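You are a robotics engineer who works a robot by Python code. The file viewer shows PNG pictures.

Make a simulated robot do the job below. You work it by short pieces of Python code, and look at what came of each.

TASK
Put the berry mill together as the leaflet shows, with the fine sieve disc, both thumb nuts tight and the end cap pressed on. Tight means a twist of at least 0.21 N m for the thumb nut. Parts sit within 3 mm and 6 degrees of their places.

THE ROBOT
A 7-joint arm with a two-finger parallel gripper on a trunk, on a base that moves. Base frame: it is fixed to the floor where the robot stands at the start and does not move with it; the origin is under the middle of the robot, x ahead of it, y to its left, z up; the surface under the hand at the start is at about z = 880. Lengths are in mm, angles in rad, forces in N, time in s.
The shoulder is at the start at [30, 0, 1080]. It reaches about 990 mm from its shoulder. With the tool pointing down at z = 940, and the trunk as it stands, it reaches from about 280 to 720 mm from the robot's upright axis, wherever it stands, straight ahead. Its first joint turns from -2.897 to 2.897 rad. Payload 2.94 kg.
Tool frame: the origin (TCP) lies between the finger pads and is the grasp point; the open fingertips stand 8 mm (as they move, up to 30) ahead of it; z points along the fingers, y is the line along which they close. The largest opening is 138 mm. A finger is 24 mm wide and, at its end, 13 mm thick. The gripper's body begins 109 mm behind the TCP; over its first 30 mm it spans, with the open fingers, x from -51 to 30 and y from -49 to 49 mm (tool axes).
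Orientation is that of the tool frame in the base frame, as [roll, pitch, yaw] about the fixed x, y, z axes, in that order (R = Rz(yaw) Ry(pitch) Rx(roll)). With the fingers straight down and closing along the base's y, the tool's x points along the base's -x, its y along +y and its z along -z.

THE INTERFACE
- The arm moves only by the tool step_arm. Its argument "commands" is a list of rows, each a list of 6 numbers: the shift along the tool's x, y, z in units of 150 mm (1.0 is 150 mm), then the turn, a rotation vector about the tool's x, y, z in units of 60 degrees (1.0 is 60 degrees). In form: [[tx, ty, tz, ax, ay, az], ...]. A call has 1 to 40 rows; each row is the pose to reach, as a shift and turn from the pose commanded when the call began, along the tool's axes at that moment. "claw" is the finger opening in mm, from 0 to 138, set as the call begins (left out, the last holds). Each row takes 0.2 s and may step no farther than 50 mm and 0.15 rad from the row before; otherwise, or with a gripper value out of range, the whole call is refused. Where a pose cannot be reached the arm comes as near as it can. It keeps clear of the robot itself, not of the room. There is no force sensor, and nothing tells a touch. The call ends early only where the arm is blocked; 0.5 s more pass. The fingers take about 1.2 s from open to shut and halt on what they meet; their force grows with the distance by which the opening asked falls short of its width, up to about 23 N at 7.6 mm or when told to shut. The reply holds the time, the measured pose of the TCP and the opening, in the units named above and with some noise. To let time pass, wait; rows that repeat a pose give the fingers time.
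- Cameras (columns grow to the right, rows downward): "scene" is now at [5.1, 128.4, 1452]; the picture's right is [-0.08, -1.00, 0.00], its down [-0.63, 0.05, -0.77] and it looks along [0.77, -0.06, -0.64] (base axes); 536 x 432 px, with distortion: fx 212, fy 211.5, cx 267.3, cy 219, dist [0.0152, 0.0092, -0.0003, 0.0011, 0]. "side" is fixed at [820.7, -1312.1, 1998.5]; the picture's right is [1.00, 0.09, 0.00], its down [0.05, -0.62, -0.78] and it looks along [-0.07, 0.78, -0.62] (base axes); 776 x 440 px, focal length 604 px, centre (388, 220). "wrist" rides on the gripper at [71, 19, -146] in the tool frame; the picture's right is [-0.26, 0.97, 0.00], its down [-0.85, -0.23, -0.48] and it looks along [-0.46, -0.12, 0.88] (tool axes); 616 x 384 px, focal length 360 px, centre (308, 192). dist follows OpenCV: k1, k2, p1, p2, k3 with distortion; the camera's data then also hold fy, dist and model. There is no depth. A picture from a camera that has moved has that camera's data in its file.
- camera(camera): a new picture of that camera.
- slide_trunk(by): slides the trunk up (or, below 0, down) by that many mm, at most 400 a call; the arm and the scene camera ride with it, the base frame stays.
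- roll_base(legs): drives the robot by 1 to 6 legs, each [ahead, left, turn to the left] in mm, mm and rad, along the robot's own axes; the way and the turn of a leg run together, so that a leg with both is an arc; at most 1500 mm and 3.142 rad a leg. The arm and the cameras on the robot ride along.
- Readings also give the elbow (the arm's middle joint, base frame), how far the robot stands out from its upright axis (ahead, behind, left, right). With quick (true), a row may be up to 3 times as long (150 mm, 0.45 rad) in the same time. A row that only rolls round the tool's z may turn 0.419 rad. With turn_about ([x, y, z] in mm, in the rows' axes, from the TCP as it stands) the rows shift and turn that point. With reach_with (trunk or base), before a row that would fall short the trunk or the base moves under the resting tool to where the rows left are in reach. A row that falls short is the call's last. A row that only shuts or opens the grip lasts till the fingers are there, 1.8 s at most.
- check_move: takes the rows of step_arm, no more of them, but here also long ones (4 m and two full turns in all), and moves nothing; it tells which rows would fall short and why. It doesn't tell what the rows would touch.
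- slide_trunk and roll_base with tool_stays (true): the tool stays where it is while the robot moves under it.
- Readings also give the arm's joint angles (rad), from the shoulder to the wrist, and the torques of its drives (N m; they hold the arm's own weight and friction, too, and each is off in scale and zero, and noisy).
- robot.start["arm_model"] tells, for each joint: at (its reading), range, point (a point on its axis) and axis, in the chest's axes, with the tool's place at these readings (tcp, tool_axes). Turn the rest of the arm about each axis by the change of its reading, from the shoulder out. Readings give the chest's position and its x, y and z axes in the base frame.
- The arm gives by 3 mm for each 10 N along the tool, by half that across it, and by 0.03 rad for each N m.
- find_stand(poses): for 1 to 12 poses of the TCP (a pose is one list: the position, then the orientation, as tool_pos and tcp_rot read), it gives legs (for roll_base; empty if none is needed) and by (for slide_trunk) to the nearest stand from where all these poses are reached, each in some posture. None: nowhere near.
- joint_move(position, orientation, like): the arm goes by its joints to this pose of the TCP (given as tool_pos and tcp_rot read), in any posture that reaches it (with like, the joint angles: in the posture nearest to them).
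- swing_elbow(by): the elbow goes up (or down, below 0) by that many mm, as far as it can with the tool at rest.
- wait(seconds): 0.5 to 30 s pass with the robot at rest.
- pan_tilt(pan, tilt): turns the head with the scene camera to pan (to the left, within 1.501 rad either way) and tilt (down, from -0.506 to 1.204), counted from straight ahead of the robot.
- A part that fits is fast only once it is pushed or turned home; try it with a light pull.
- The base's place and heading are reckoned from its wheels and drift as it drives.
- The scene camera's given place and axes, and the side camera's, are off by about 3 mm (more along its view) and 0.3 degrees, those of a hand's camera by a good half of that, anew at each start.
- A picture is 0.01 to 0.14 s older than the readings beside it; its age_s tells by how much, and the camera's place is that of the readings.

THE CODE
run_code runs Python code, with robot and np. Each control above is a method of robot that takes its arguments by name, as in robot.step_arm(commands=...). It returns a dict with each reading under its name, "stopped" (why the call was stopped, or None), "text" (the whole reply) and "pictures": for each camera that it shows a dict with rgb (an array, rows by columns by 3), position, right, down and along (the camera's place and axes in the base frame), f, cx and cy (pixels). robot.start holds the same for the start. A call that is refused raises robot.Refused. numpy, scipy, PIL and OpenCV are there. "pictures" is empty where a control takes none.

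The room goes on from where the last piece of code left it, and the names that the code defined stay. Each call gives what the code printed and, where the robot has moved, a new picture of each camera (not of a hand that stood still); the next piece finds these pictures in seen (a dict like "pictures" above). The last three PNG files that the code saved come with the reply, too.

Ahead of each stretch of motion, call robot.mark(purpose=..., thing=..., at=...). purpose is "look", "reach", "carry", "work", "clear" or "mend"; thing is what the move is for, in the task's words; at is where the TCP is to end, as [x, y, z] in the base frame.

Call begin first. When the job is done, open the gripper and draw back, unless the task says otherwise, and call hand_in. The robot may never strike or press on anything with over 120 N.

Request:
begin()

```text
The code runs in /workdir/runs/start0.
t: 0.0
tool_pos: [475.0, 5.9, 1216.6]
tcp_rot: [3.14, 0.0, 3.141]
width: 138.0
joint angles: [-0.155, 0.188, -0.176, 1.311, 0.035, 1.646, -0.016]
joint torques: [-0.57, -12.47, -1.51, -6.06, 0.1, -0.02, 0.3]
elbow: [130.6, 11.7, 1426.1]
trunk travel left (down, up): [-300.0, 154.0]
robot x, y, heading: [2.0, -0.9, -0.003]
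stands out: [528.0, 283.0, 283.0, 283.0]
chest position: [-1.2, -0.9, 1079.9]
chest axes: [[1.0, 0.0, 0.0], [0.0, 1.0, 0.0], [0.0, 0.0, 1.0]]
head pan, tilt: [-0.077, 0.688]
at 0 s; pictures: scene, wrist, side
```

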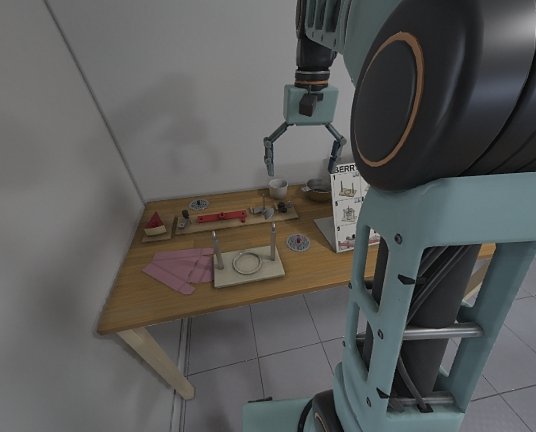

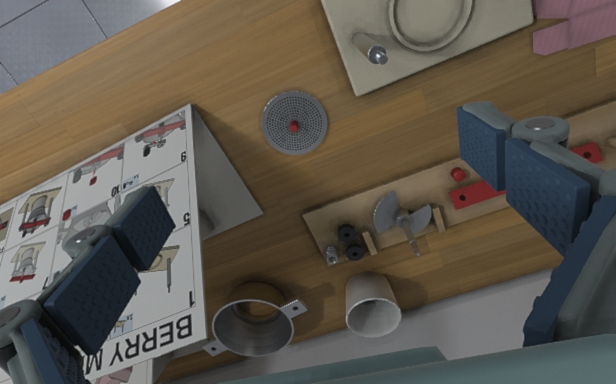

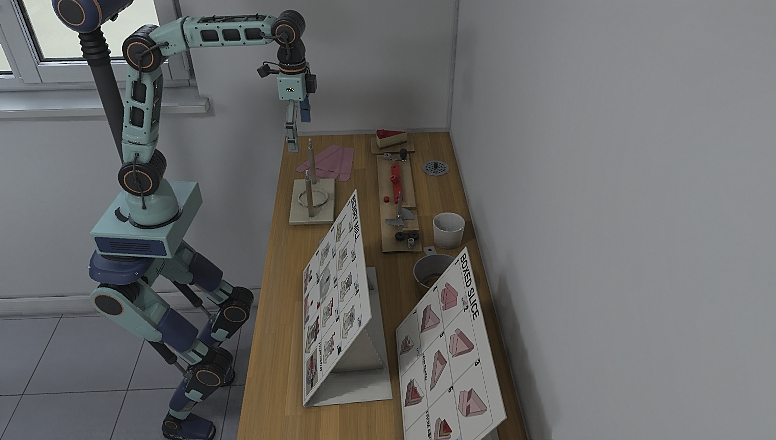

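```python
import numpy as np, cv2, os
from PIL import Image
print(robot.start.keys())
for k,v in robot.start.items():
    if k!='pictures': print(k, v)
for k,p in robot.start['pictures'].items():
    print(k,{a:(b if a!='rgb' else b.shape) for a,b in p.items()})
def save(name,img,box=None,s=1):
    if box is not None:
        x0,y0,x1,y1=box; img=img[y0:y1,x0:x1]
    im=Image.fromarray(np.ascontiguousarray(img))
    if s!=1: im=im.resize((int(im.width*s),int(im.height*s)),Image.LANCZOS)
    im.save(name)
P=robot.start['pictures']
save('a.png',P['scene']['rgb'],(120,140,400,320),4)
save('b.png',P['wrist']['rgb'],None,2)
save('c.png',P['side']['rgb'],(270,110,530,440),3.5)
print(os.getcwd(), os.listdir('.'))
```

```text
dict_keys(['stopped', 'text', 't', 'tool_pos', 'tcp_rot', 'width', 'joint angles', 'joint torques', 'elbow', 'trunk travel left (down, up)', 'robot x, y, heading', 'stands out', 'chest position', 'chest axes', 'head pan, tilt', 'pictures', 'arm_model'])
stopped None
text t: 0.0
tool_pos: [475.0, 5.9, 1216.6]
tcp_rot: [3.14, 0.0, 3.141]
width: 138.0
joint angles: [-0.155, 0.188, -0.176, 1.311, 0.035, 1.646, -0.016]
joint torques: [-0.57, -12.47, -1.51, -6.06, 0.1, -0.02, 0.3]
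elbow: [130.6, 11.7, 1426.1]
trunk travel left (down, up): [-300.0, 154.0]
robot x, y, heading: [2.0, -0.9, -0.003]
stands out: [528.0, 283.0, 283.0, 283.0]
chest position: [-1.2, -0.9, 1079.9]
chest axes: [[1.0, 0.0, 0.0], [0.0, 1.0, 0.0], [0.0, 0.0, 1.0]]
head pan, tilt: [-0.077, 0.688]
t 0.0
tool_pos [475.0, 5.9, 1216.6]
tcp_rot [3.14, 0.0, 3.141]
width 138.0
joint angles [-0.155, 0.188, -0.176, 1.311, 0.035, 1.646, -0.016]
joint torques [-0.57, -12.47, -1.51, -6.06, 0.1, -0.02, 0.3]
elbow [130.6, 11.7, 1426.1]
trunk travel left (down, up) [-300.0, 154.0]
robot x, y, heading [2.0, -0.9, -0.003]
stands out [528.0, 283.0, 283.0, 283.0]
chest position [-1.2, -0.9, 1079.9]
chest axes [[1.0, 0.0, 0.0], [0.0, 1.0, 0.0], [0.0, 0.0, 1.0]]
head pan, tilt [-0.077, 0.688]
arm_model {'at': [-0.15533, 0.18815, -0.17575, 1.31022, 0.03438, 1.64602, -0.01501], 'range': [[-2.86234, 2.86234], [-1.46608, 2.05949], [-2.56563, 2.56563], [0.03491, 2.56563], [-2.86234, 2.86234], [-2.00713, 2.00713], [-3.00197, 3.00197]], 'point': [[30.0, 0.0, -140.0], [30.0, 0.0, 0.0], [50.0, 3.1, 106.1], [130.1, 9.6, 347.3], [239.3, 9.1, 389.8], [476.6, 5.6, 407.7], [476.6, 5.7, 337.7]], 'axis': [[0.0, 0.0, -1.0], [-0.1547, 0.988, 0.0], [0.1848, 0.0289, 0.9824], [0.0173, 0.9993, -0.0327], [0.9971, -0.0148, 0.0751], [0.0147, 0.9999, 0.0015], [0.0, 0.0015, -1.0]], 'slides': [False, False, False, False, False, False, False], 'tcp': [476.6, 6.0, 135.7], 'tool_axes': [[-1.0, -0.0004, 0.0], [-0.0004, 1.0, 0.0015], [0.0, 0.0015, -1.0]]}
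scene {'position': array([   5.1,  128.4, 1452. ]), 'right': array([-0.0769, -0.997 ,  0.    ]), 'down': array([-0.6331,  0.0489, -0.7725]), 'along': array([ 0.7702, -0.0594, -0.635 ]), 'f': 212.0, 'cx': 267.3, 'cy': 219.0, 'fy': 211.5, 'dist': array([ 0.0152,  0.0092, -0.0003,  0.0011,  0.    ]), 'model': 'radial', 'age_s': 0.044, 'rgb': (432, 536, 3)}
wrist {'position': array([ 406.3,   25.2, 1361.9]), 'right': array([0.2603, 0.9656, 0.0018]), 'down': array([ 0.8482, -0.2296,  0.4773]), 'along': array([ 0.4612, -0.1228, -0.8788]), 'f': 360.1, 'cx': 308.0, 'cy': 192.0, 'age_s': 0.027, 'rgb': (384, 616, 3)}
side {'position': array([  820.7, -1312.1,  1998.5]), 'right': array([0.9962, 0.0867, 0.    ]), 'down': array([ 0.054 , -0.6206, -0.7823]), 'along': array([-0.0678,  0.7793, -0.6229]), 'f': 604.4, 'cx': 388.0, 'cy': 220.0, 'age_s': 0.027, 'rgb': (440, 776, 3)}
/workdir/runs/start0 ['now.json', '.link', '.new', 'a.png', '.mark', 'c.png', '.shown', 'printed.txt', 'pics', 'b.png']
at 0 s; pictures: a.png, b.png, c.png
```

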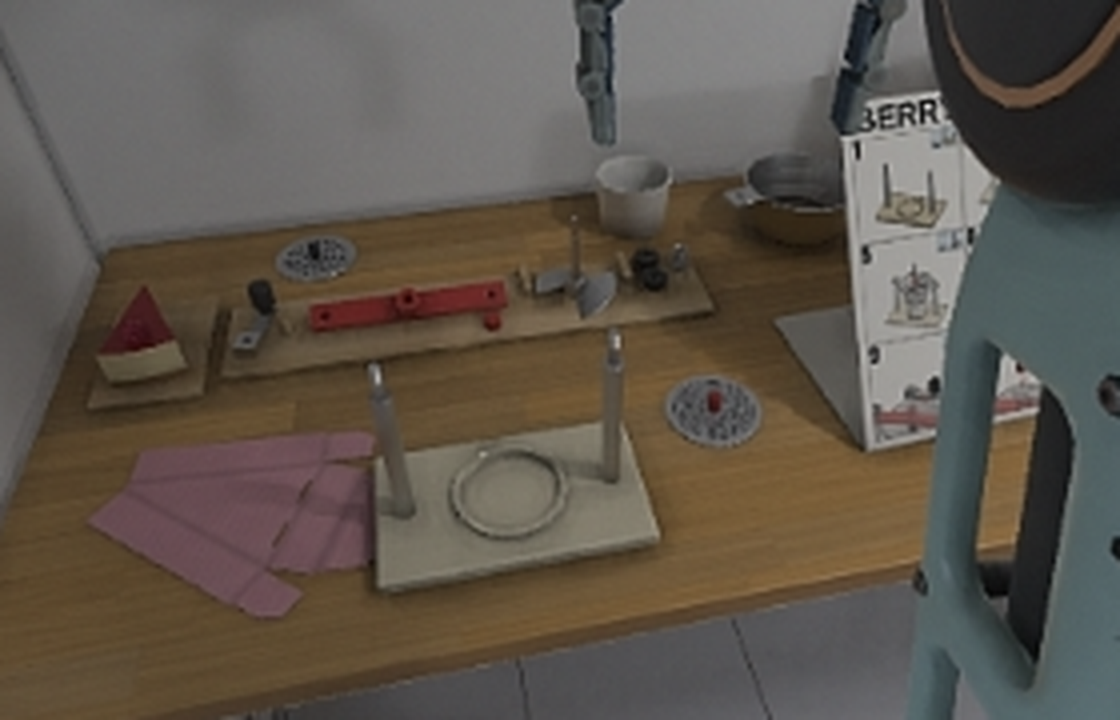

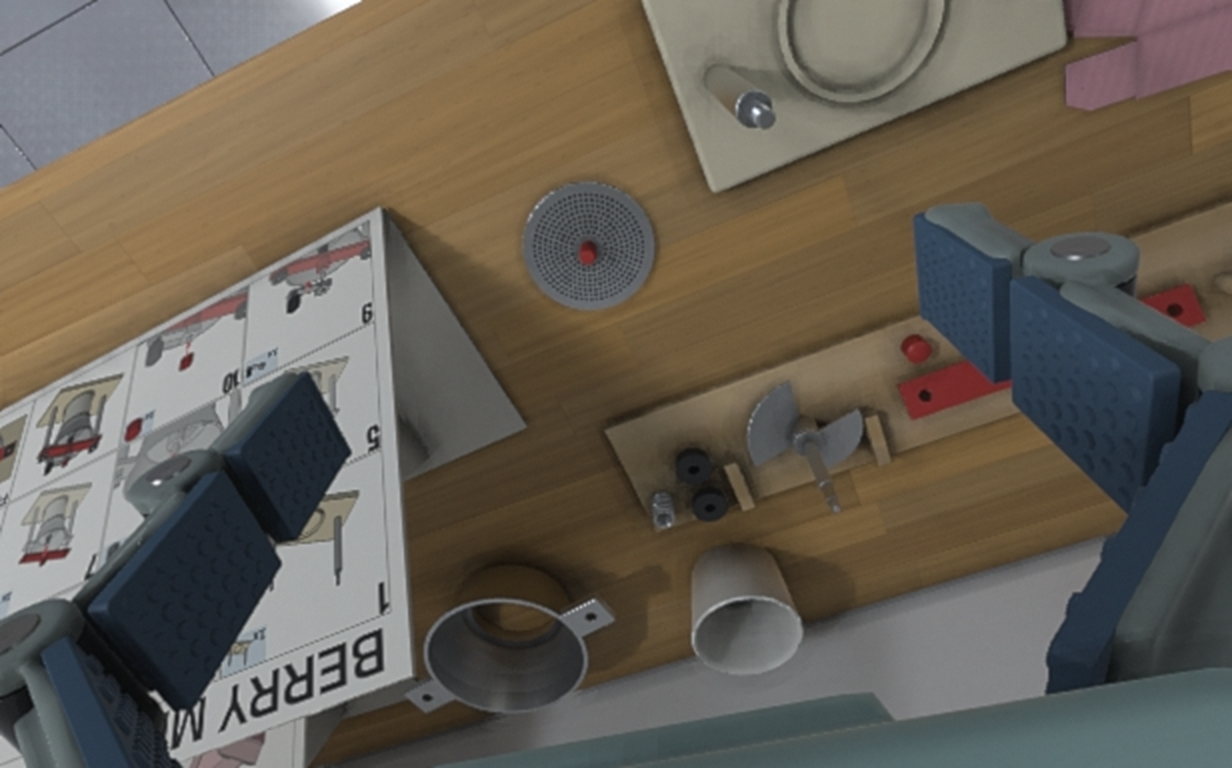

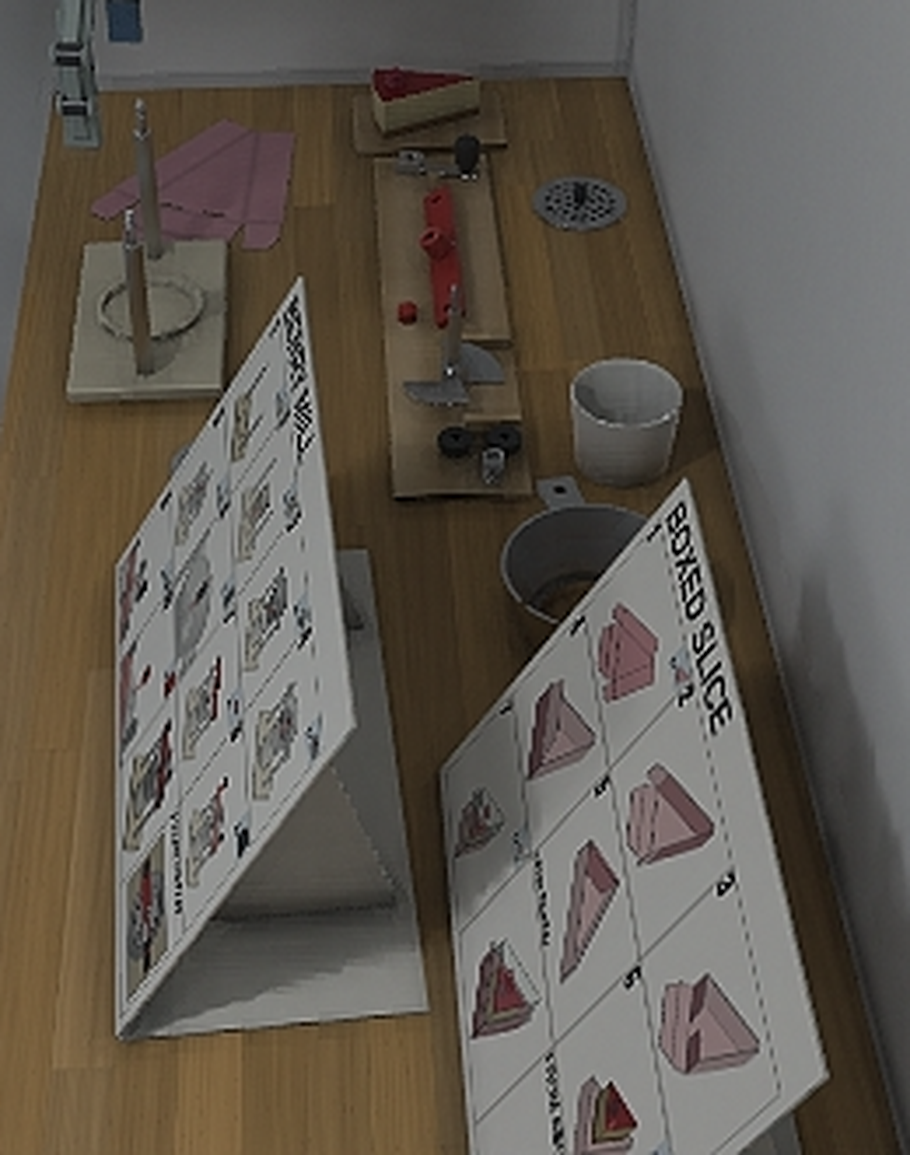

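```python
from scipy.spatial.transform import Rotation as Rot
np.set_printoptions(precision=2,suppress=True,linewidth=150)
def ray(p,u,v):
    fy=p.get('fy',p['f'])
    if 'dist' in p and p['dist'] is not None:
        K=np.array([[p['f'],0,p['cx']],[0,fy,p['cy']],[0,0,1.]])
        x,y=cv2.undistortPoints(np.array([[[u,v]]],float),K,np.array(p['dist'],float))[0,0]
    else:
        x=(u-p['cx'])/p['f']; y=(v-p['cy'])/fy
    d=np.array(p['along'])+x*np.array(p['right'])+y*np.array(p['down'])
    return np.array(p['position'],float), d/np.linalg.norm(d)
def onz(p,u,v,z):
    o,d=ray(p,u,v); return o+d*(z-o[2])/d[2]
def proj(p,X):
    X=np.atleast_2d(np.array(X,float))-np.array(p['position'])
    z=X@p['along']; x=X@p['right']/z; y=X@p['down']/z
    if 'dist' in p and p['dist'] is not None:
        k1,k2,p1,p2,k3=p['dist']; r2=x*x+y*y; k=1+k1*r2+k2*r2**2+k3*r2**3
        x,y=x*k+2*p1*x*y+p2*(r2+2*x*x), y*k+p1*(r2+2*y*y)+2*p2*x*y
    return np.stack([p['cx']+p['f']*x,p['cy']+p.get('fy',p['f'])*y],1)
def tri(obs):
    A=np.zeros((3,3));b=np.zeros(3);rs=[]
    for p,u,v in obs:
        o,d=ray(p,u,v);M=np.eye(3)-np.outer(d,d);A+=M;b+=M@o;rs.append((o,M))
    X=np.linalg.solve(A,b)
    return X,[round(float(np.linalg.norm(M@(X-o))),1) for o,M in rs]
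S0,W0,D0=P['scene'],P['wrist'],P['side']
sc=lambda u,v:(S0,120+u/4-0.5,140+v/4-0.5)
wr=lambda u,v:(W0,u/2-0.5,v/2-0.5)
sd=lambda u,v:(D0,270+u/3.5-0.5,110+v/3.5-0.5)
pts={'leaf TL':[sc(843,104),wr(415,680),sd(302,277)],
'leaf BL':[sc(868,449),wr(383,208),sd(116,568)],
'postR top':[sc(616,333),wr(765,118),sd(130,212)],
'postL top':[sc(374,368),sd(139,102)],
'disc knob':[sc(714,396),wr(588,255)],
'disc2 knob':[sc(314,244),sd(581,185)],
'cap':[sc(493,320),wr(917,350),sd(407,310)],
'shaft top':[sc(575,217),wr(837,512),sd(455,285)],
'spring':[sc(679,247),wr(663,517),sd(494,453)],
'nutA':[sc(654,274),wr(693,468),sd(455,436)],
'nutB':[sc(646,257),wr(709,508),sd(503,433)],
'cup':[sc(634,174),wr(746,634),sd(626,392)],
'ear':[sc(742,197),wr(590,617),sd(560,489)],
'bridge holeR':[sc(492,292),wr(925,396)],
'bridge holeL':[sc(323,314),wr(1174,309),sd(437,198)],
'base corner':[sc(625,424),wr(715,191),sd(223,392)],
'crank knob':[sc(260,285),sd(467,140)],
'leafbase':[sc(776,320),wr(526,427),sd(369,549)]}
for k,o in pts.items(): print(k,*tri(o))
print('leaf TR',onz(*sd(356,725),1140),'BR',onz(*sd(119,1038),882))
```

```text
leaf TL [ 639.42 -128.73 1144.58] [0.9, 0.9, 0.2]
leaf BL [ 490.1  -156.43  883.22] [3.0, 3.2, 1.4]
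postR top [ 468.57   73.84 1053.13] [1.4, 3.9, 2.8]
postL top [ 446.25  244.8  1052.54] [0.4, 0.4]
disc knob [548.02 -28.93 904.36] [2.9, 2.9]
disc2 knob [831.64 382.71 899.88] [0.6, 0.6]
cap [683.44 176.99 894.05] [1.9, 2.5, 0.9]
shaft top [731.81  88.22 987.07] [0.8, 0.9, 0.5]
spring [771.37 -31.27 912.12] [4.2, 4.7, 1.0]
nutA [738.53   0.74 901.07] [3.9, 4.0, 0.8]
nutB [777.03   5.39 900.99] [1.9, 2.7, 1.4]
cup [873.85   9.51 948.71] [2.8, 2.7, 0.4]
ear [ 825.12 -107.98  944.1 ] [0.7, 1.5, 1.0]
bridge holeR [711.59 176.06 909.8 ] [2.1, 2.1]
bridge holeL [696.18 349.71 899.92] [4.0, 3.9, 1.5]
base corner [536.56  57.94 885.65] [1.6, 3.4, 3.0]
crank knob [721.13 412.43 925.79] [1.0, 1.0]
leafbase [ 679.18 -119.62  880.88] [0.4, 2.9, 2.6]
leaf TR [ 721.04 -534.32 1140.  ] BR [ 574.51 -567.39  882.  ]
at 0 s; pictures: none, as the robot has not moved
```

```python
from scipy.spatial.transform import Slerp
import pickle
def Rm(rpy): return Rot.from_euler('xyz',rpy).as_matrix()
def rpy(R): return Rot.from_matrix(R).as_euler('xyz')
R0=Rm(robot.start['tcp_rot']); p0=np.array(robot.start['tool_pos'])
Rc=R0.T@np.stack([W0['right'],W0['down'],W0['along']],1); pc=R0.T@(W0['position']-p0)
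print(Rc,pc)
Rdown=np.diag([-1.,1,-1])
def Rz(a): return Rot.from_euler('z',a,degrees=True).as_matrix()
def Ry(a): return Rot.from_euler('y',a,degrees=True).as_matrix()
def Rx(a): return Rot.from_euler('x',a,degrees=True).as_matrix()
def RD(yaw=0,tilt=0): return Rz(yaw)@Ry(-tilt)@Rdown   # tilt>0: fingers point ahead
class ST: pass
st=ST(); st.p=p0.copy(); st.R=Rdown.copy(); st.last=robot.start; st.log=[]
def path(wps,v=220.,w=0.6,blend=0.,ease=True):
    # wps: list of (p,R); returns list of poses, one for each 0.2 s row
    ps=[st.p]+[np.array(a,float) for a,b in wps]; Rs=[st.R]
    for a,b in wps: Rs.append(Rs[-1] if b is None else b)
    T=[0.]
    vs=v if np.ndim(v) else [v]*len(wps)
    for i in range(len(wps)):
        d=np.linalg.norm(ps[i+1]-ps[i]); rv=Rot.from_matrix(Rs[i].T@Rs[i+1]).as_rotvec()
        T.append(T[-1]+max(d/vs[i],np.linalg.norm(rv)/w,1e-3))
    T=np.array(T); sl=Slerp(T,Rot.from_matrix(np.array(Rs))); ps=np.array(ps)
    ta=0.3 if ease else 0.
    ta=min(ta,T[-1]); n=max(1,int(np.ceil((T[-1]+ta)/0.2-1e-6))); tt=np.linspace(0,T[-1]+ta,n+1)[1:]
    if ta>0:
        s=np.where(tt<ta,tt**2/(2*ta),np.where(tt>T[-1],T[-1]-(T[-1]+ta-tt)**2/(2*ta),tt-ta/2))
    else: s=tt
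    s=np.clip(s,0,T[-1]); out=[]
    for x in s:
        b=min(blend,x,T[-1]-x); xs=np.linspace(x-b,x+b,9)
        p=np.array([np.interp(xs,T,ps[:,k]).mean() for k in range(3)])
        out.append((p,sl(np.clip(xs,0,T[-1])).mean().as_matrix()))
    return out
def rows(poses):
    return [list(map(float,np.r_[st.R.T@(p-st.p)/150,Rot.from_matrix(st.R.T@R).as_rotvec()/(np.pi/3)])) for p,R in poses]
def show(r):
    p=np.array(r['tool_pos']);R=Rm(r['tcp_rot'])
    print('t',r['t'],'pos',p,'err',p-st.p,'rerr(deg)',np.degrees(Rot.from_matrix(R@st.R.T).as_rotvec()),'w',r['width'],'stopped',r['stopped'])
    print('   q',r['joint angles'],'tq',r['joint torques'],'chest',r['chest position'])
def run(poses,claw=None,quiet=False,**kw):
    r=None
    for i in range(0,len(poses),40):
        ch=poses[i:i+40]; a=dict(commands=rows(ch),**kw)
        if claw is not None and i==0: a['claw']=float(claw)
        r=robot.step_arm(**a); st.p,st.R=ch[-1][0].copy(),ch[-1][1].copy(); st.last=r; st.log.append((st.p.copy(),st.R.copy(),{k:v for k,v in r.items() if k!='pictures'}))
        if r['stopped'] or 'short' in r['text']:
            print('!!',r['text']); show(r); raise RuntimeError('stopped')
    if not quiet: show(r)
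    return r
def go(wps,claw=None,v=220.,w=0.6,blend=0.,ease=True,hold=0,quiet=False,**kw):
    ps=path(wps,v,w,blend,ease); ps+= [ps[-1]]*hold
    return run(ps,claw,quiet,**kw)
def chk(wps):
    Rs=st.R; L=[]
    for p,R in wps:
        Rs=Rs if R is None else R; L.append((np.array(p,float),Rs))
    r=robot.check_move(commands=rows(L)); print(r['text'])
def grip(claw,n=1): return run([(st.p,st.R)]*n,claw)
pics={}
def cam(name,key=None):
    r=robot.camera(camera=name); p=r['pictures'][name]; p['tool_pos']=np.array(r.get('tool_pos',st.p)); p['tool_R']=Rm(r['tcp_rot']) if 'tcp_rot' in r else st.R.copy()
    if key: pics[key]=p
    return p
def campose(c,along,right):
    a=np.array(along,float);a/=np.linalg.norm(a); r=np.array(right,float); r-=a*(r@a); r/=np.linalg.norm(r); d=np.cross(a,r)
    R=np.stack([r,d,a],1)@Rc.T
    U,_,V=np.linalg.svd(R);R=U@V
    return np.array(c)-R@pc,R
BL=np.array([490,-156,883.]);TL=np.array([639,-129,1144.]);BR=np.array([574,-567,882.])
ex=(BR-BL)/np.linalg.norm(BR-BL); ey=(TL-BL); ey-=ex*(ey@ex); ey/=np.linalg.norm(ey); nL=np.cross(ex,ey); print(nL)
C=BL+ex*210+ey*150
pl,Rl=campose(C+nL*290+ey*60,-nL*290-ey*50,-ex); print(pl,np.degrees(rpy(Rl)),Rl[:,2])
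chk([(pl,Rl)])
```

```text
[[-0.26 -0.85 -0.46]
 [ 0.97 -0.23 -0.12]
 [-0.   -0.48  0.88]] [  68.71   19.49 -145.27]
[-0.85 -0.17  0.5 ]
[ 507.21 -368.38 1100.82] [-174.26   20.83 -152.37] [ 0.36  0.08 -0.93]
every row is in reach
at 0 s; pictures: scene, wrist, side
```

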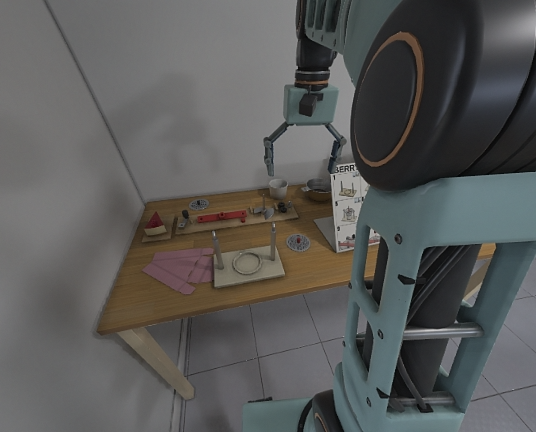

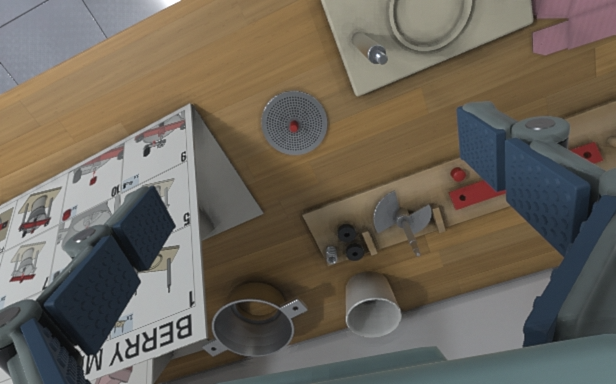

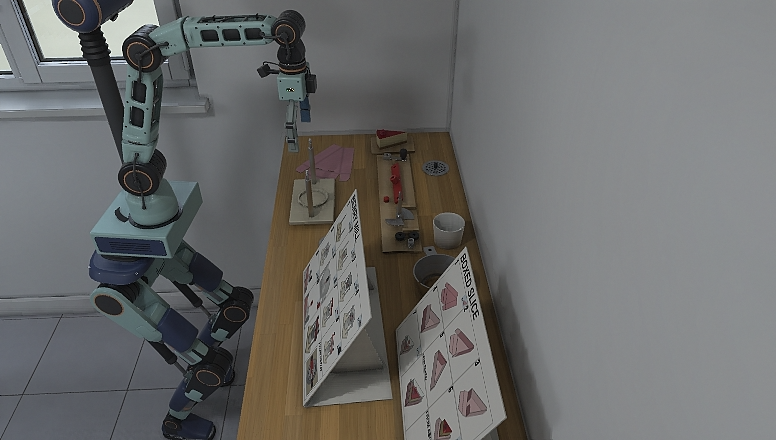

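```python
pc=np.array([71,19,-146.])
robot.mark(purpose='look',thing='leaflet',at=list(map(float,pl)))
r=go([(pl,Rl)])
print(r.keys(), r['pictures'].keys())
def rect(p,s=3.5,name='r.png'):
    W,H=int(430*s),int(310*s)
    gx,gy=np.meshgrid(np.arange(W)/s-5,305-np.arange(H)/s)
    X=BL+gx[...,None]*ex+gy[...,None]*ey
    uv=proj(p,X.reshape(-1,3)).reshape(H,W,2).astype(np.float32)
    im=cv2.remap(p['rgb'],uv[...,0],uv[...,1],cv2.INTER_LANCZOS4)
    if name: save(name,im)
    return im
p=cam('wrist','leaf1'); im=rect(p)
```

```text
t 2.7 pos [ 509.1 -369.2 1100.2] err [ 1.89 -0.82 -0.62] rerr(deg) [0.3  0.06 0.24] w 138.0 stopped None
   q [0.606, 0.492, -0.295, 1.276, 0.497, 1.243, -1.449] tq [-1.47, -17.85, -2.26, -6.18, 0.73, -0.26, 0.33] chest [-1.2, -0.9, 1079.9]
dict_keys(['stopped', 'text', 't', 'tool_pos', 'tcp_rot', 'width', 'joint angles', 'joint torques', 'elbow', "joints allow a turn about the tool's z of", 'trunk travel left (down, up)', 'robot x, y, heading', 'stands out', 'chest position', 'chest axes', 'head pan, tilt', 'pictures']) dict_keys([])
at 3 s; pictures: scene, wrist, side, r.png
```

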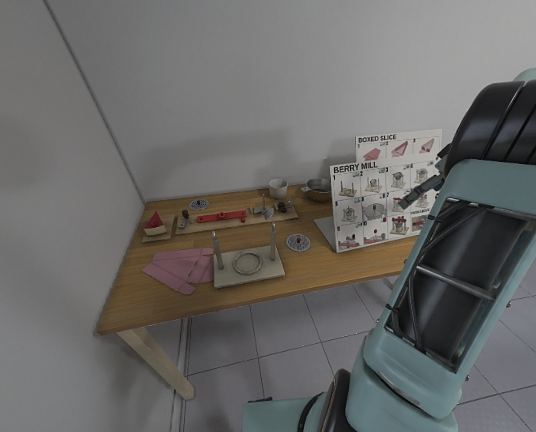

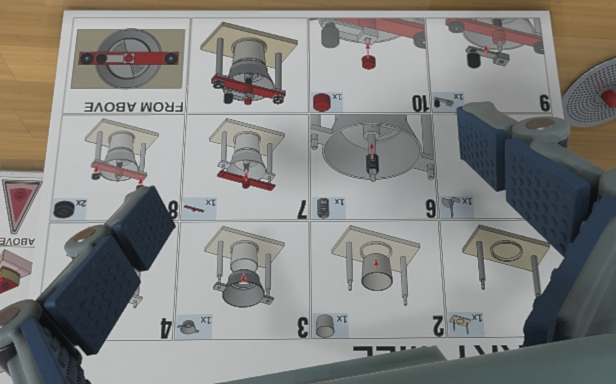

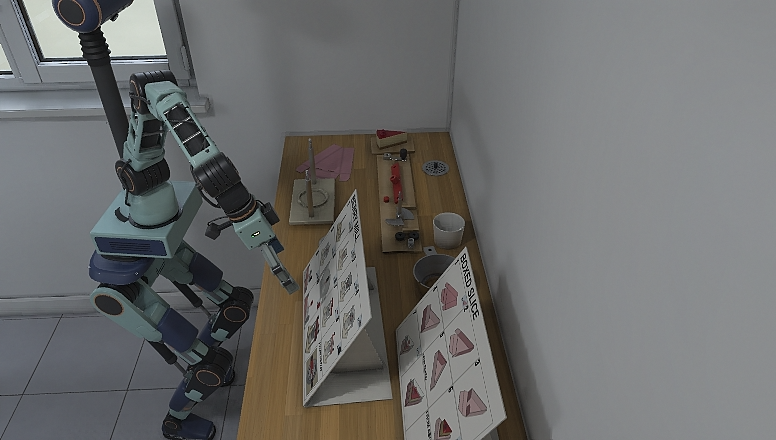

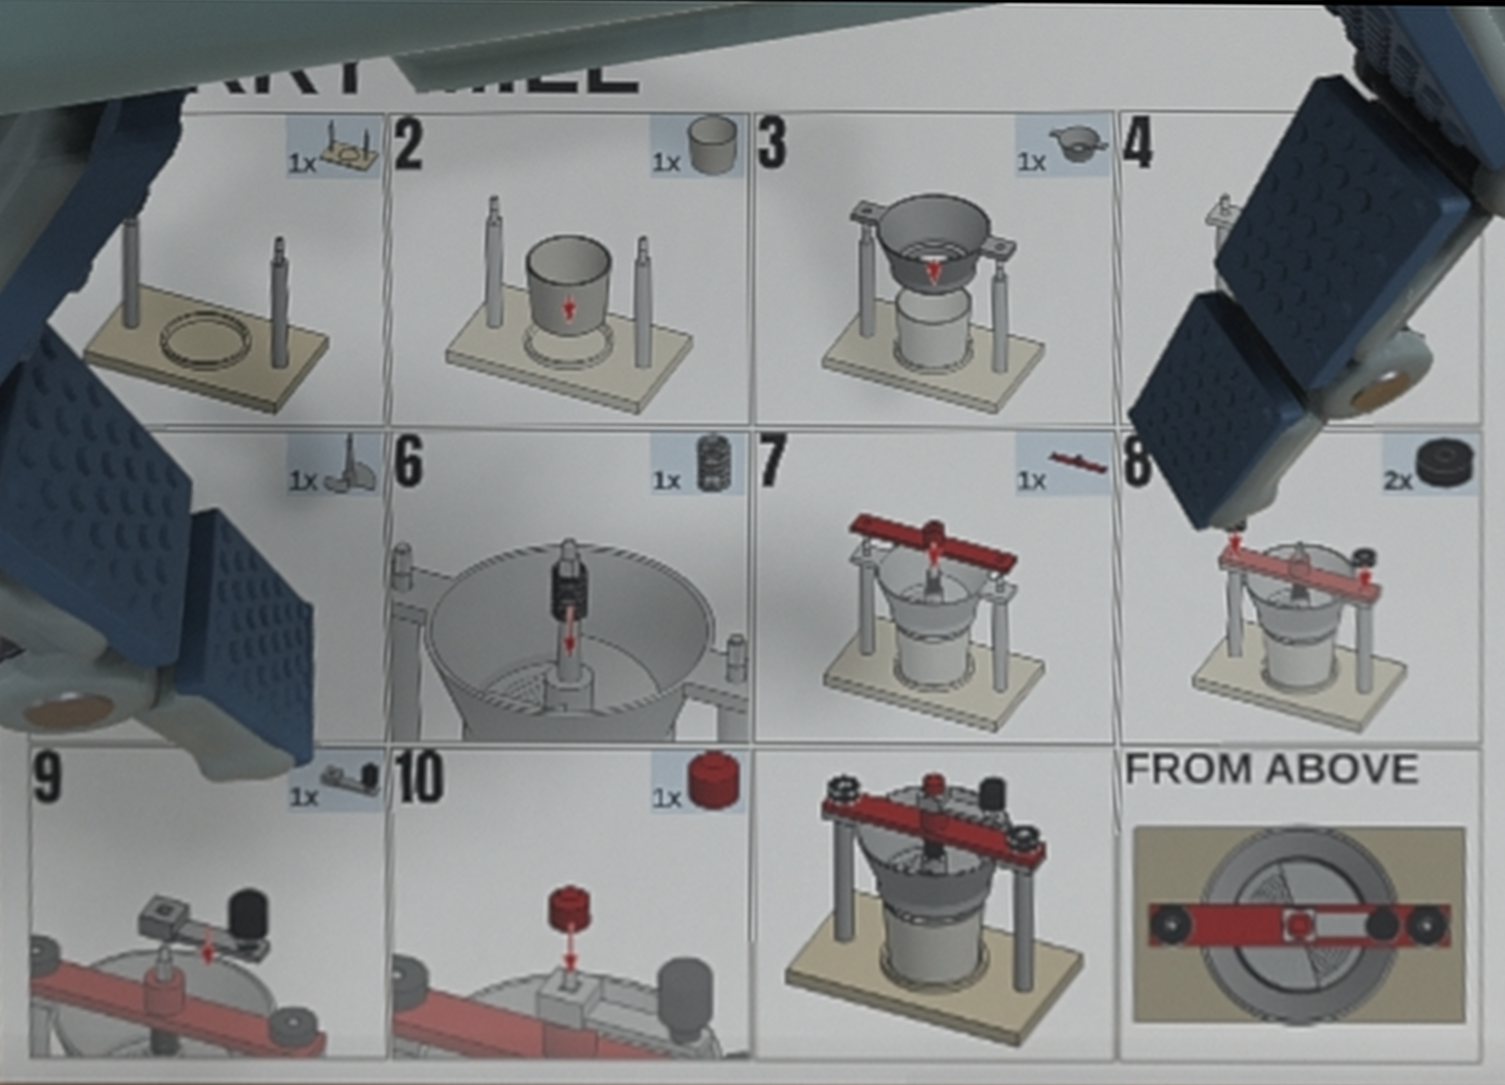

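```python
def camavg(name,key=None,n=6):
    L=[cam(name) for _ in range(n)]
    p=dict(L[0]); p['rgb']=np.clip(np.mean([l['rgb'].astype(float) for l in L],0)+0.5,0,255).astype(np.uint8)
    for k in ['position','right','down','along','tool_pos']: p[k]=np.mean([l[k] for l in L],0)
    p['tool_R']=Rot.from_matrix(np.array([l['tool_R'] for l in L])).mean().as_matrix()
    if key: pics[key]=p
    return p
p=camavg('wrist','leaf1'); im=rect(p,7,None)
save('a.png',im,(0,1480,1520,2140)); save('b.png',im,(1500,1480,3000,2140)); save('c.png',im,(760,850,2260,1500))
S1=camavg('scene','S1'); D1=camavg('side','D1')
print(st.last["joints allow a turn about the tool's z of"], robot.camera(camera='side').keys())
```

```text
[4.712, -1.745] dict_keys(['stopped', 'text', 'taken', 'pictures'])
at 3 s; pictures: a.png, b.png, c.png
```

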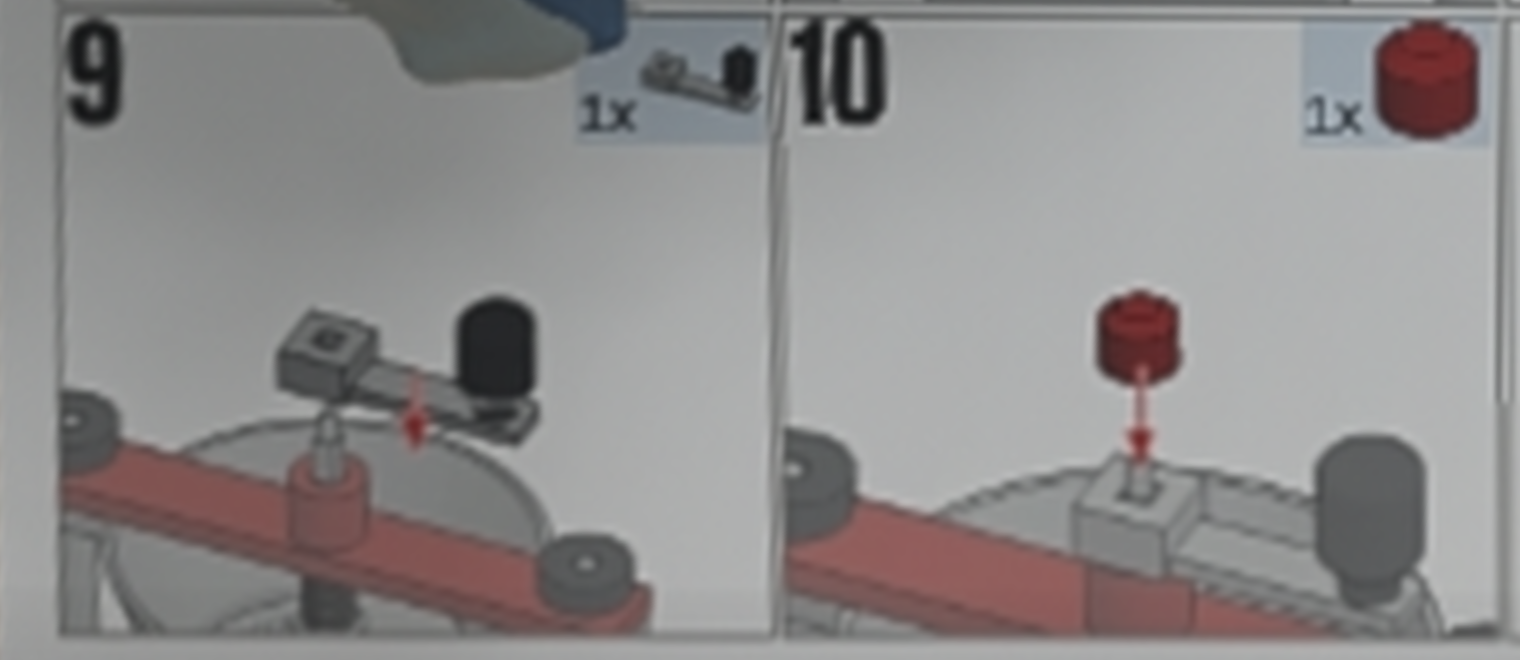

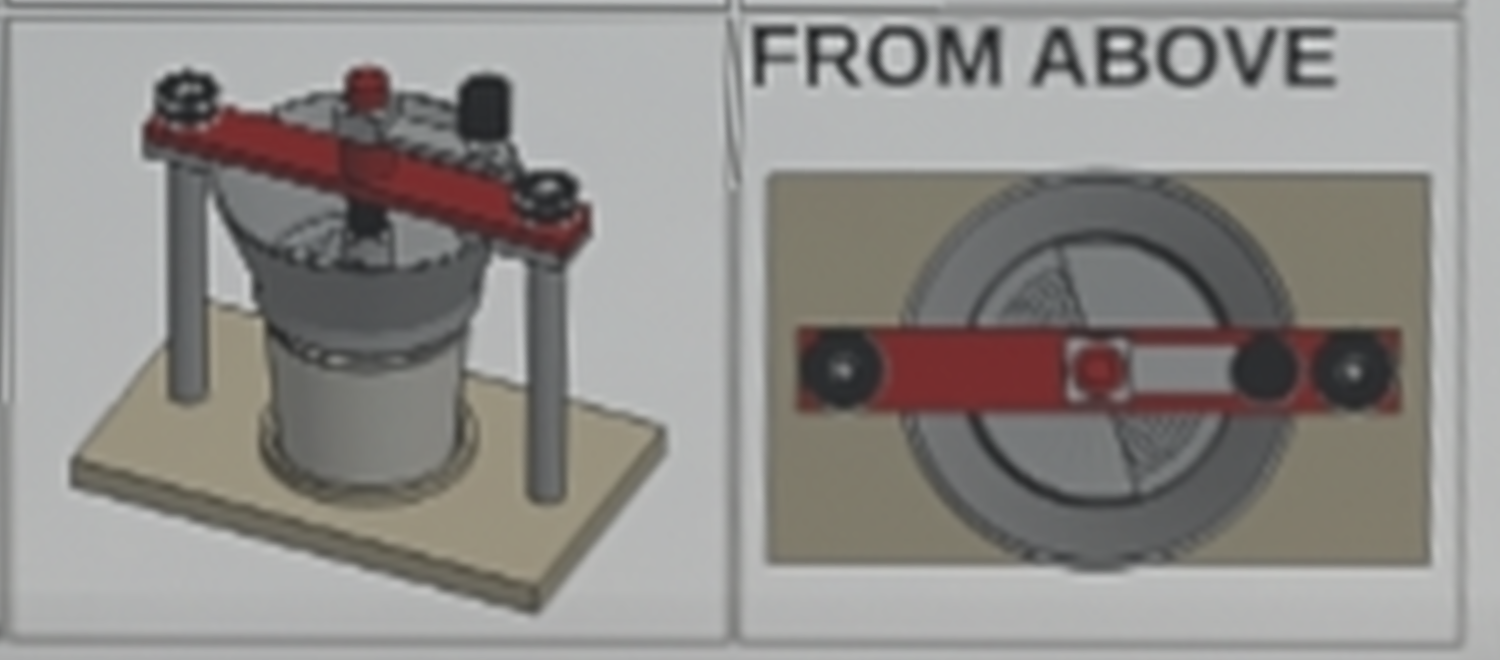

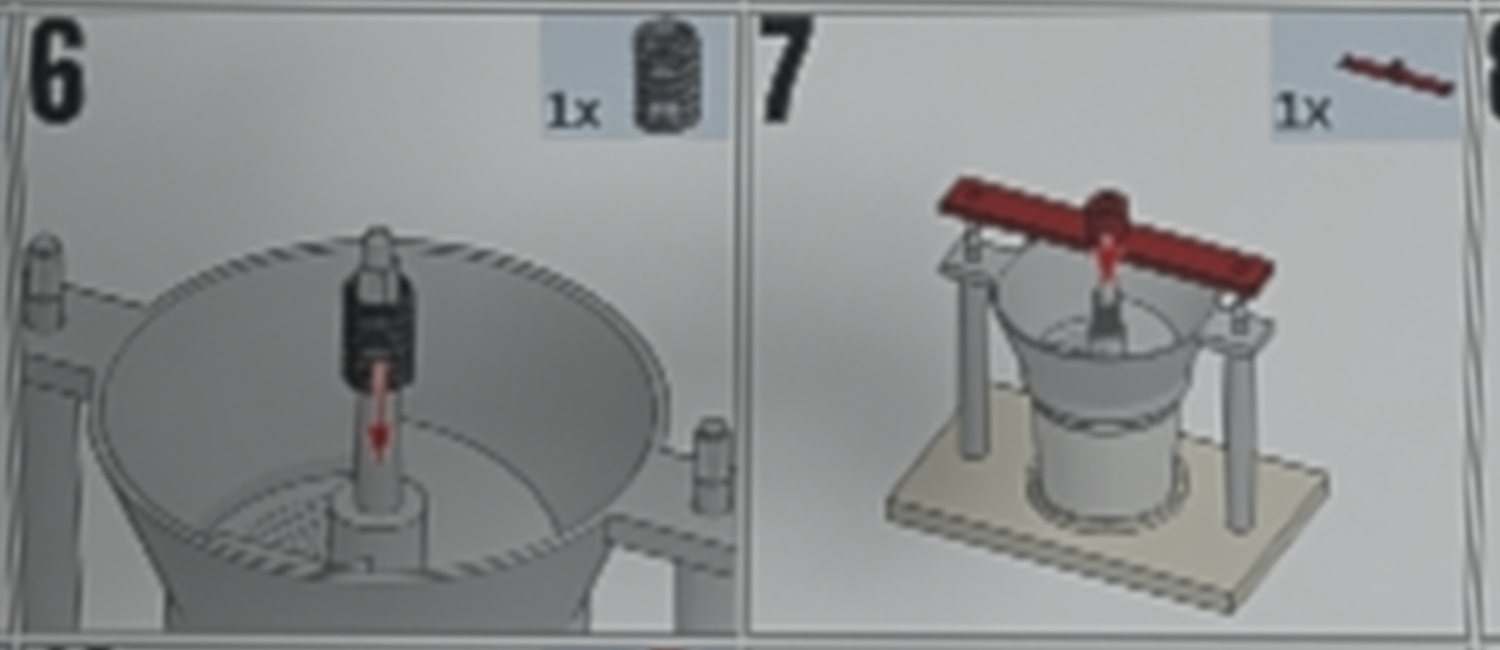

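```python
print('edge',onz(S1,97,332,880),onz(S1,347,281,880),onz(W0,0,94,880),onz(W0,180,0,880))
L=[cam('wrist') for _ in range(8)]
print(np.array([l['position'] for l in L]), np.array([l['along'] for l in L])*100)
poses=[[874,10,925],[850,-185,940],[548,-29,900],[732,88,960],[705,263,900],[700,415,900],[457,159,930],[468,74,1050],[446,245,1050],[457,159,1150],[874,10,1050]]
r=robot.find_stand(poses=[list(map(float,p))+[3.1416,0,3.1416] for p in poses]); print(r['text'])
save('a.png',D1['rgb'],(70,120,340,440),3.5)
save('b.png',S1['rgb'],(120,130,450,320),4)
```

```text
edge [279.47 542.55 880.  ] [ 375.23 -149.47  880.  ] [ 409.99 -397.54  880.  ] [ 370.78 -120.83  880.  ]
[[ 390.9 -393.5 1209.2]
 [ 390.9 -393.5 1209.2]
 [ 390.9 -393.5 1209.2]
 [ 390.9 -393.5 1209.2]
 [ 390.9 -393.5 1209.2]
 [ 390.9 -393.5 1209.2]
 [ 390.9 -393.5 1209.2]
 [ 390.9 -393.5 1209.2]] [[ 74.97  15.98 -64.23]
 [ 74.97  15.98 -64.23]
 [ 74.97  15.98 -64.23]
 [ 74.97  15.98 -64.23]
 [ 74.97  15.98 -64.23]
 [ 74.97  15.98 -64.23]
 [ 74.97  15.98 -64.23]
 [ 74.97  15.98 -64.23]]
legs: [[225.0, -75.0, 0.0]]
by: 100.0
at 3 s; pictures: scene, wrist, side, a.png, b.png
```

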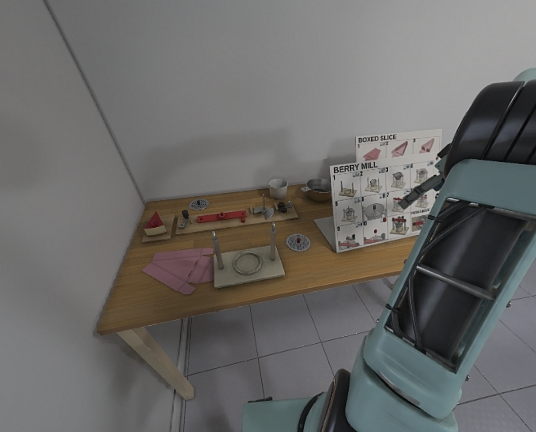

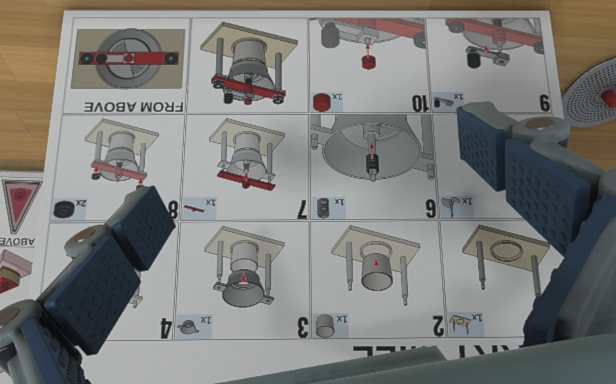

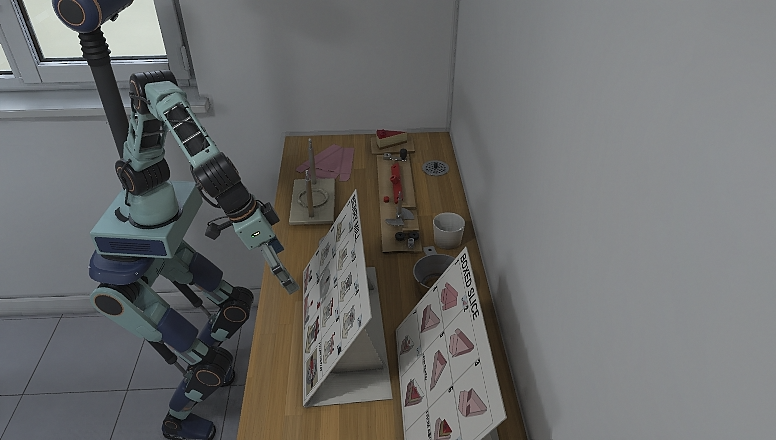

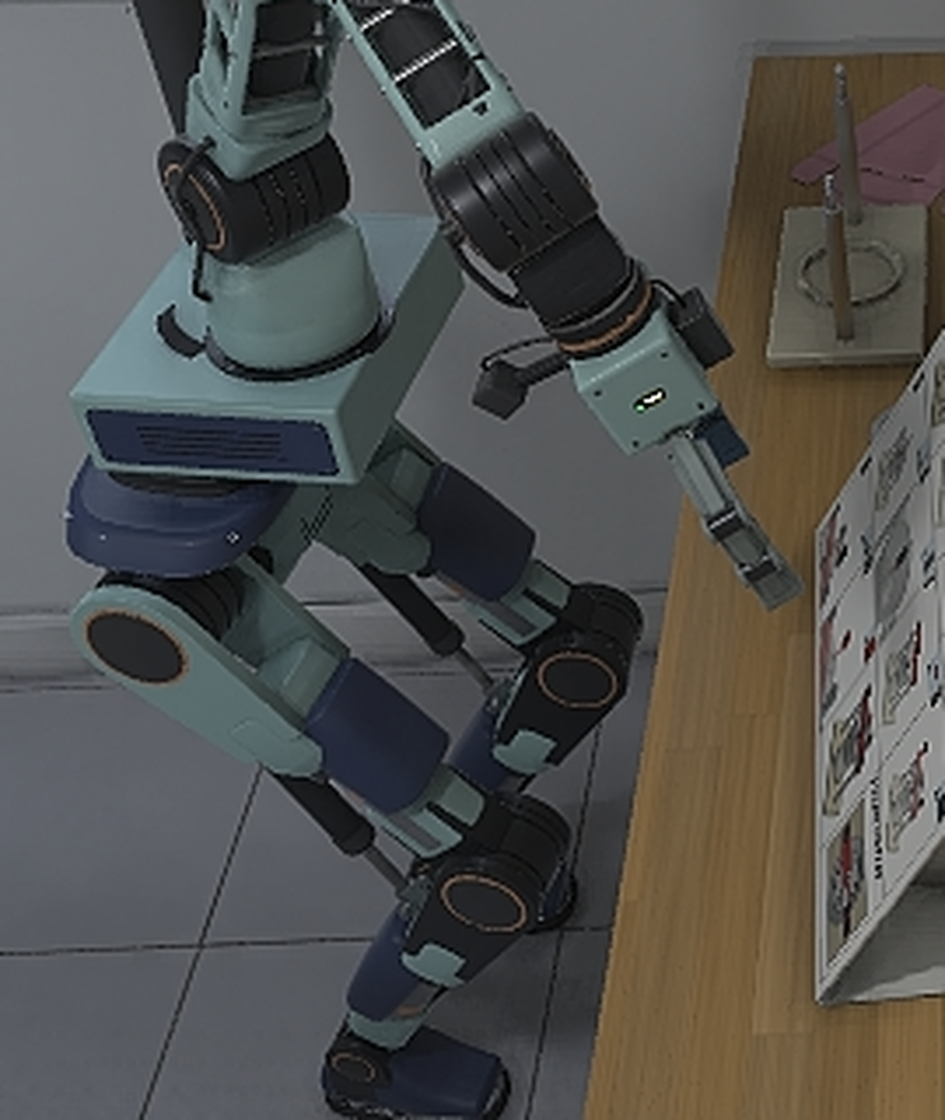

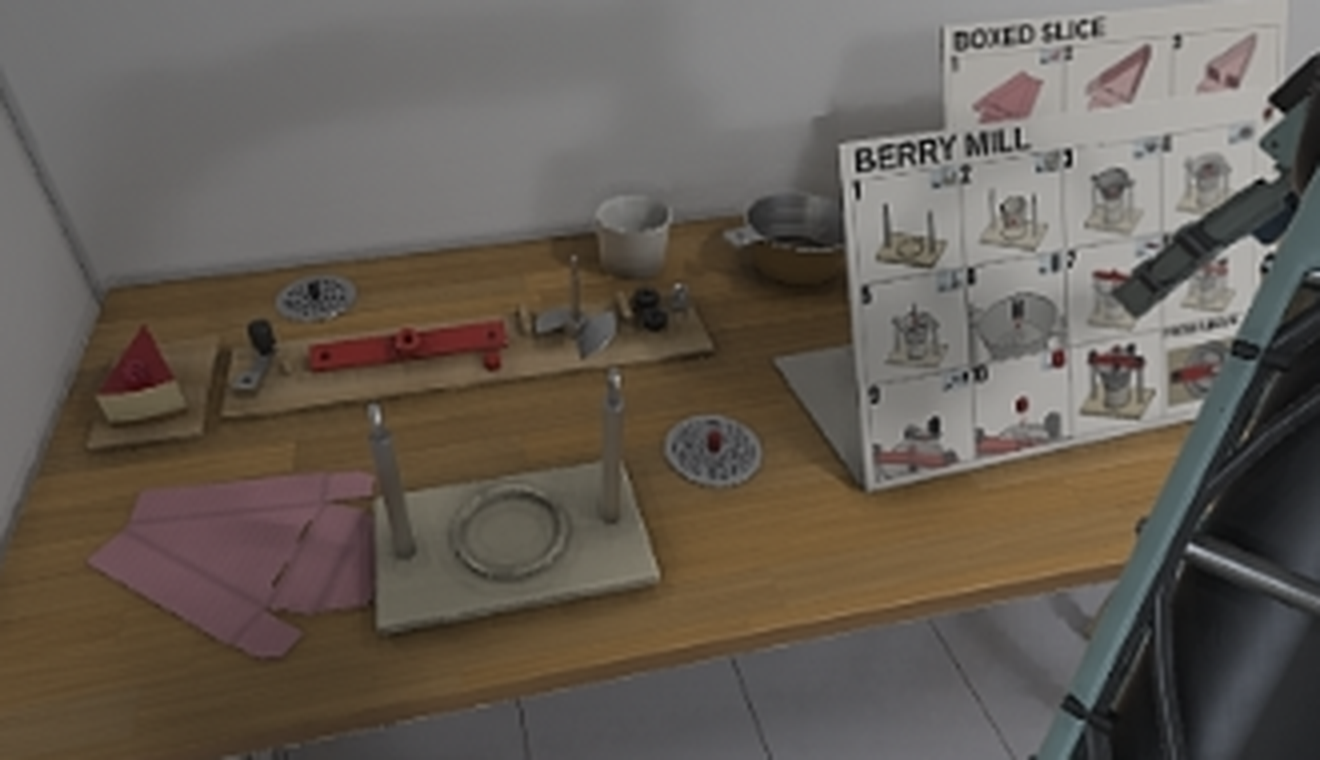

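```python
print(np.abs(L[0]['rgb'].astype(int)-L[5]['rgb']).mean())
for u,v in [(335,410),(460,215),(75,395)]: print('chest',onz(D1,70+u/3.5,120+v/3.5,940))
print('chest sc',onz(S0,243,403,940))
AM=robot.start['arm_model']
def fk(q,chest=np.zeros(3),full=False):
    R=np.eye(3);t=np.zeros(3);pts=[]
    for i in range(7):
        a=np.array(AM['axis'][i]);a=a/np.linalg.norm(a);c=np.array(AM['point'][i]);pts.append(R@c+t+chest)
        Ri=Rot.from_rotvec(a*(q[i]-AM['at'][i])).as_matrix()
        t=R@(c-Ri@c)+t;R=R@Ri
    out=(R@np.array(AM['tcp'])+t+chest, R@np.array(AM['tool_axes']).T)
    return out+(np.array(pts),) if full else out
print(fk(st.last['joint angles'],np.array(st.last['chest position']))[0],st.last['tool_pos'])
from scipy.optimize import least_squares
lo,hi=np.array(AM['range']).T
def ik(p,R,chest,q0=None):
    q0=np.array(AM['at']) if q0 is None else np.array(q0)
    def f(q):
        a,B=fk(q,chest); return np.r_[a-p,200*Rot.from_matrix(B@R.T).as_rotvec(),0.3*q[2]]
    s=least_squares(f,np.clip(q0,lo+1e-3,hi-1e-3),bounds=(lo,hi)); return s.x,np.linalg.norm(s.fun[:6])
for ch in [np.array([170,-30,1180.]),np.array([190,-30,1180.]),np.array([180,-30,1230.])]:
    print(ch)
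    for p in poses:
        q,e=ik(np.array(p),RD(8),ch); print('  ',p,q,round(e,1))
```

```text
4.989201445256133
chest [ 110.78 -114.58  940.  ]
chest [120.99 151.28 940.  ]
chest [ -98.66 -114.55  940.  ]
chest sc [ 98.49 166.23 940.  ]
[ 507.71 -369.82 1100.34] [509.1, -369.2, 1100.2]
[ 170.  -30. 1180.]
   [874, 10, 925] [-0.06  1.13 -0.    0.85 -0.    1.17 -0.08] 0.0
   [850, -185, 940] [ 0.23  1.08 -0.    0.9  -0.    1.16 -0.37] 0.0
   [548, -29, 900] [-0.    0.46 -0.    2.31 -0.    0.36 -0.14] 0.0
   [732, 88, 960] [-0.22  0.7  -0.    1.58 -0.    0.86  0.08] 0.0
   [705, 263, 900] [-0.53  0.89 -0.    1.42 -0.    0.84  0.39] 0.0
   [700, 415, 900] [-0.73  1.14  0.    0.9  -0.    1.1   0.59] 0.0
   [457, 159, 930] [-0.63  0.33  0.    2.4  -0.    0.41  0.49] 0.0
   [468, 74, 1050] [-0.37 -0.06  0.    2.4   0.    0.8   0.23] 0.0
   [446, 245, 1050] [-0.84  0.15  0.    2.16  0.    0.84  0.7 ] 0.0
   [457, 159, 1150] [-0.63 -0.13  0.    2.14  0.    1.13  0.49] 0.0
   [874, 10, 1050] [-0.06  1.02 -0.    0.71  0.    1.42 -0.08] 0.0
[ 190.  -30. 1180.]
   [874, 10, 925] [-0.06  1.05 -0.    1.   -0.    1.09 -0.08] 0.0
   [850, -185, 940] [ 0.24  1.01 -0.    1.04 -0.    1.09 -0.38] 0.0
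   [548, -29, 900] [-0.    0.43 -0.    2.38 -0.    0.33 -0.14] 0.0
   [732, 88, 960] [-0.23  0.65 -0.    1.67 -0.    0.82  0.09] 0.0
   [705, 263, 900] [-0.54  0.85 -0.    1.5  -0.    0.8   0.4 ] 0.0
   [700, 415, 900] [-0.75  1.09  0.    1.01 -0.    1.05  0.61] 0.0
   [457, 159, 930] [-0.67  0.3   0.    2.45 -0.    0.39  0.53] 0.0
   [468, 74, 1050] [-0.4  -0.11  0.    2.45  0.    0.8   0.26] 0.0
   [446, 245, 1050] [-0.88  0.11  0.    2.2   0.    0.83  0.74] 0.0
   [457, 159, 1150] [-0.67 -0.17  0.    2.18  0.    1.13  0.53] 0.0
   [874, 10, 1050] [-0.06  0.92 -0.    0.89  0.    1.33 -0.08] 0.0
[ 180.  -30. 1230.]
   [874, 10, 925] [-0.06  1.16 -0.    0.92 -0.    1.05 -0.08] 0.0
   [850, -185, 940] [ 0.24  1.12 -0.    0.98 -0.    1.05 -0.38] 0.0
   [548, -29, 900] [-0.    0.6  -0.    2.33 -0.    0.21 -0.14] 0.0
   [732, 88, 960] [-0.22  0.76 -0.    1.64 -0.    0.74  0.08] 0.0
   [705, 263, 900] [-0.53  0.96 -0.    1.44 -0.    0.74  0.4 ] 0.0
   [700, 415, 900] [-0.74  1.2   0.    0.94 -0.    1.01  0.6 ] 0.0
   [457, 159, 930] [-0.65  0.48  0.    2.43 -0.    0.24  0.51] 0.0
   [468, 74, 1050] [-0.38  0.04 -0.    2.49  0.    0.61  0.24] 0.0
   [446, 245, 1050] [-0.86  0.23  0.    2.23  0.    0.68  0.72] 0.0
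   [457, 159, 1150] [-0.65 -0.09  0.    2.26  0.    0.97  0.51] 0.0
   [874, 10, 1050] [-0.06  1.   -0.    0.88 -0.    1.26 -0.08] 0.0
at 3 s; pictures: none, as the robot has not moved
```

```python
robot.mark(purpose='reach',thing='cup',at=[874,10,930])
r=robot.slide_trunk(by=90); print(r['text'])
st.p=st.p+np.array([0,0,r['chest position'][2]-1079.9]); st.last=r; show(r)
p=camavg('wrist','leaf2'); im=rect(p,7,None)
save('a.png',im,(1500,200,3000,900)); save('b.png',im,(0,200,1500,1500))
```

```text
t: 4.3
tool_pos: [508.5, -367.8, 1189.6]
tcp_rot: [-3.045, 0.365, -2.659]
width: 138.0
joint angles: [0.592, 0.492, -0.314, 1.283, 0.506, 1.239, -1.454]
joint torques: [-0.71, -17.91, -2.59, -6.63, 0.61, -0.15, 0.34]
elbow: [189.5, -119.8, 1472.4]
trunk travel left (down, up): [-390.0, 64.0]
robot x, y, heading: [2.0, -0.9, -0.003]
stands out: [557.0, 283.0, 283.0, 460.0]
chest position: [-0.2, -0.9, 1170.1]
chest axes: [[1.0, 0.0, 0.0], [0.0, 1.0, 0.0], [0.0, 0.0, 1.0]]
head pan, tilt: [-0.077, 0.688]
t 4.3 pos [ 508.5 -367.8 1189.6] err [ 1.29  0.58 -1.42] rerr(deg) [0.2  0.01 0.09] w 138.0 stopped None
   q [0.592, 0.492, -0.314, 1.283, 0.506, 1.239, -1.454] tq [-0.71, -17.91, -2.59, -6.63, 0.61, -0.15, 0.34] chest [-0.2, -0.9, 1170.1]
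at 4 s; pictures: scene, wrist, side, a.png, b.png
```

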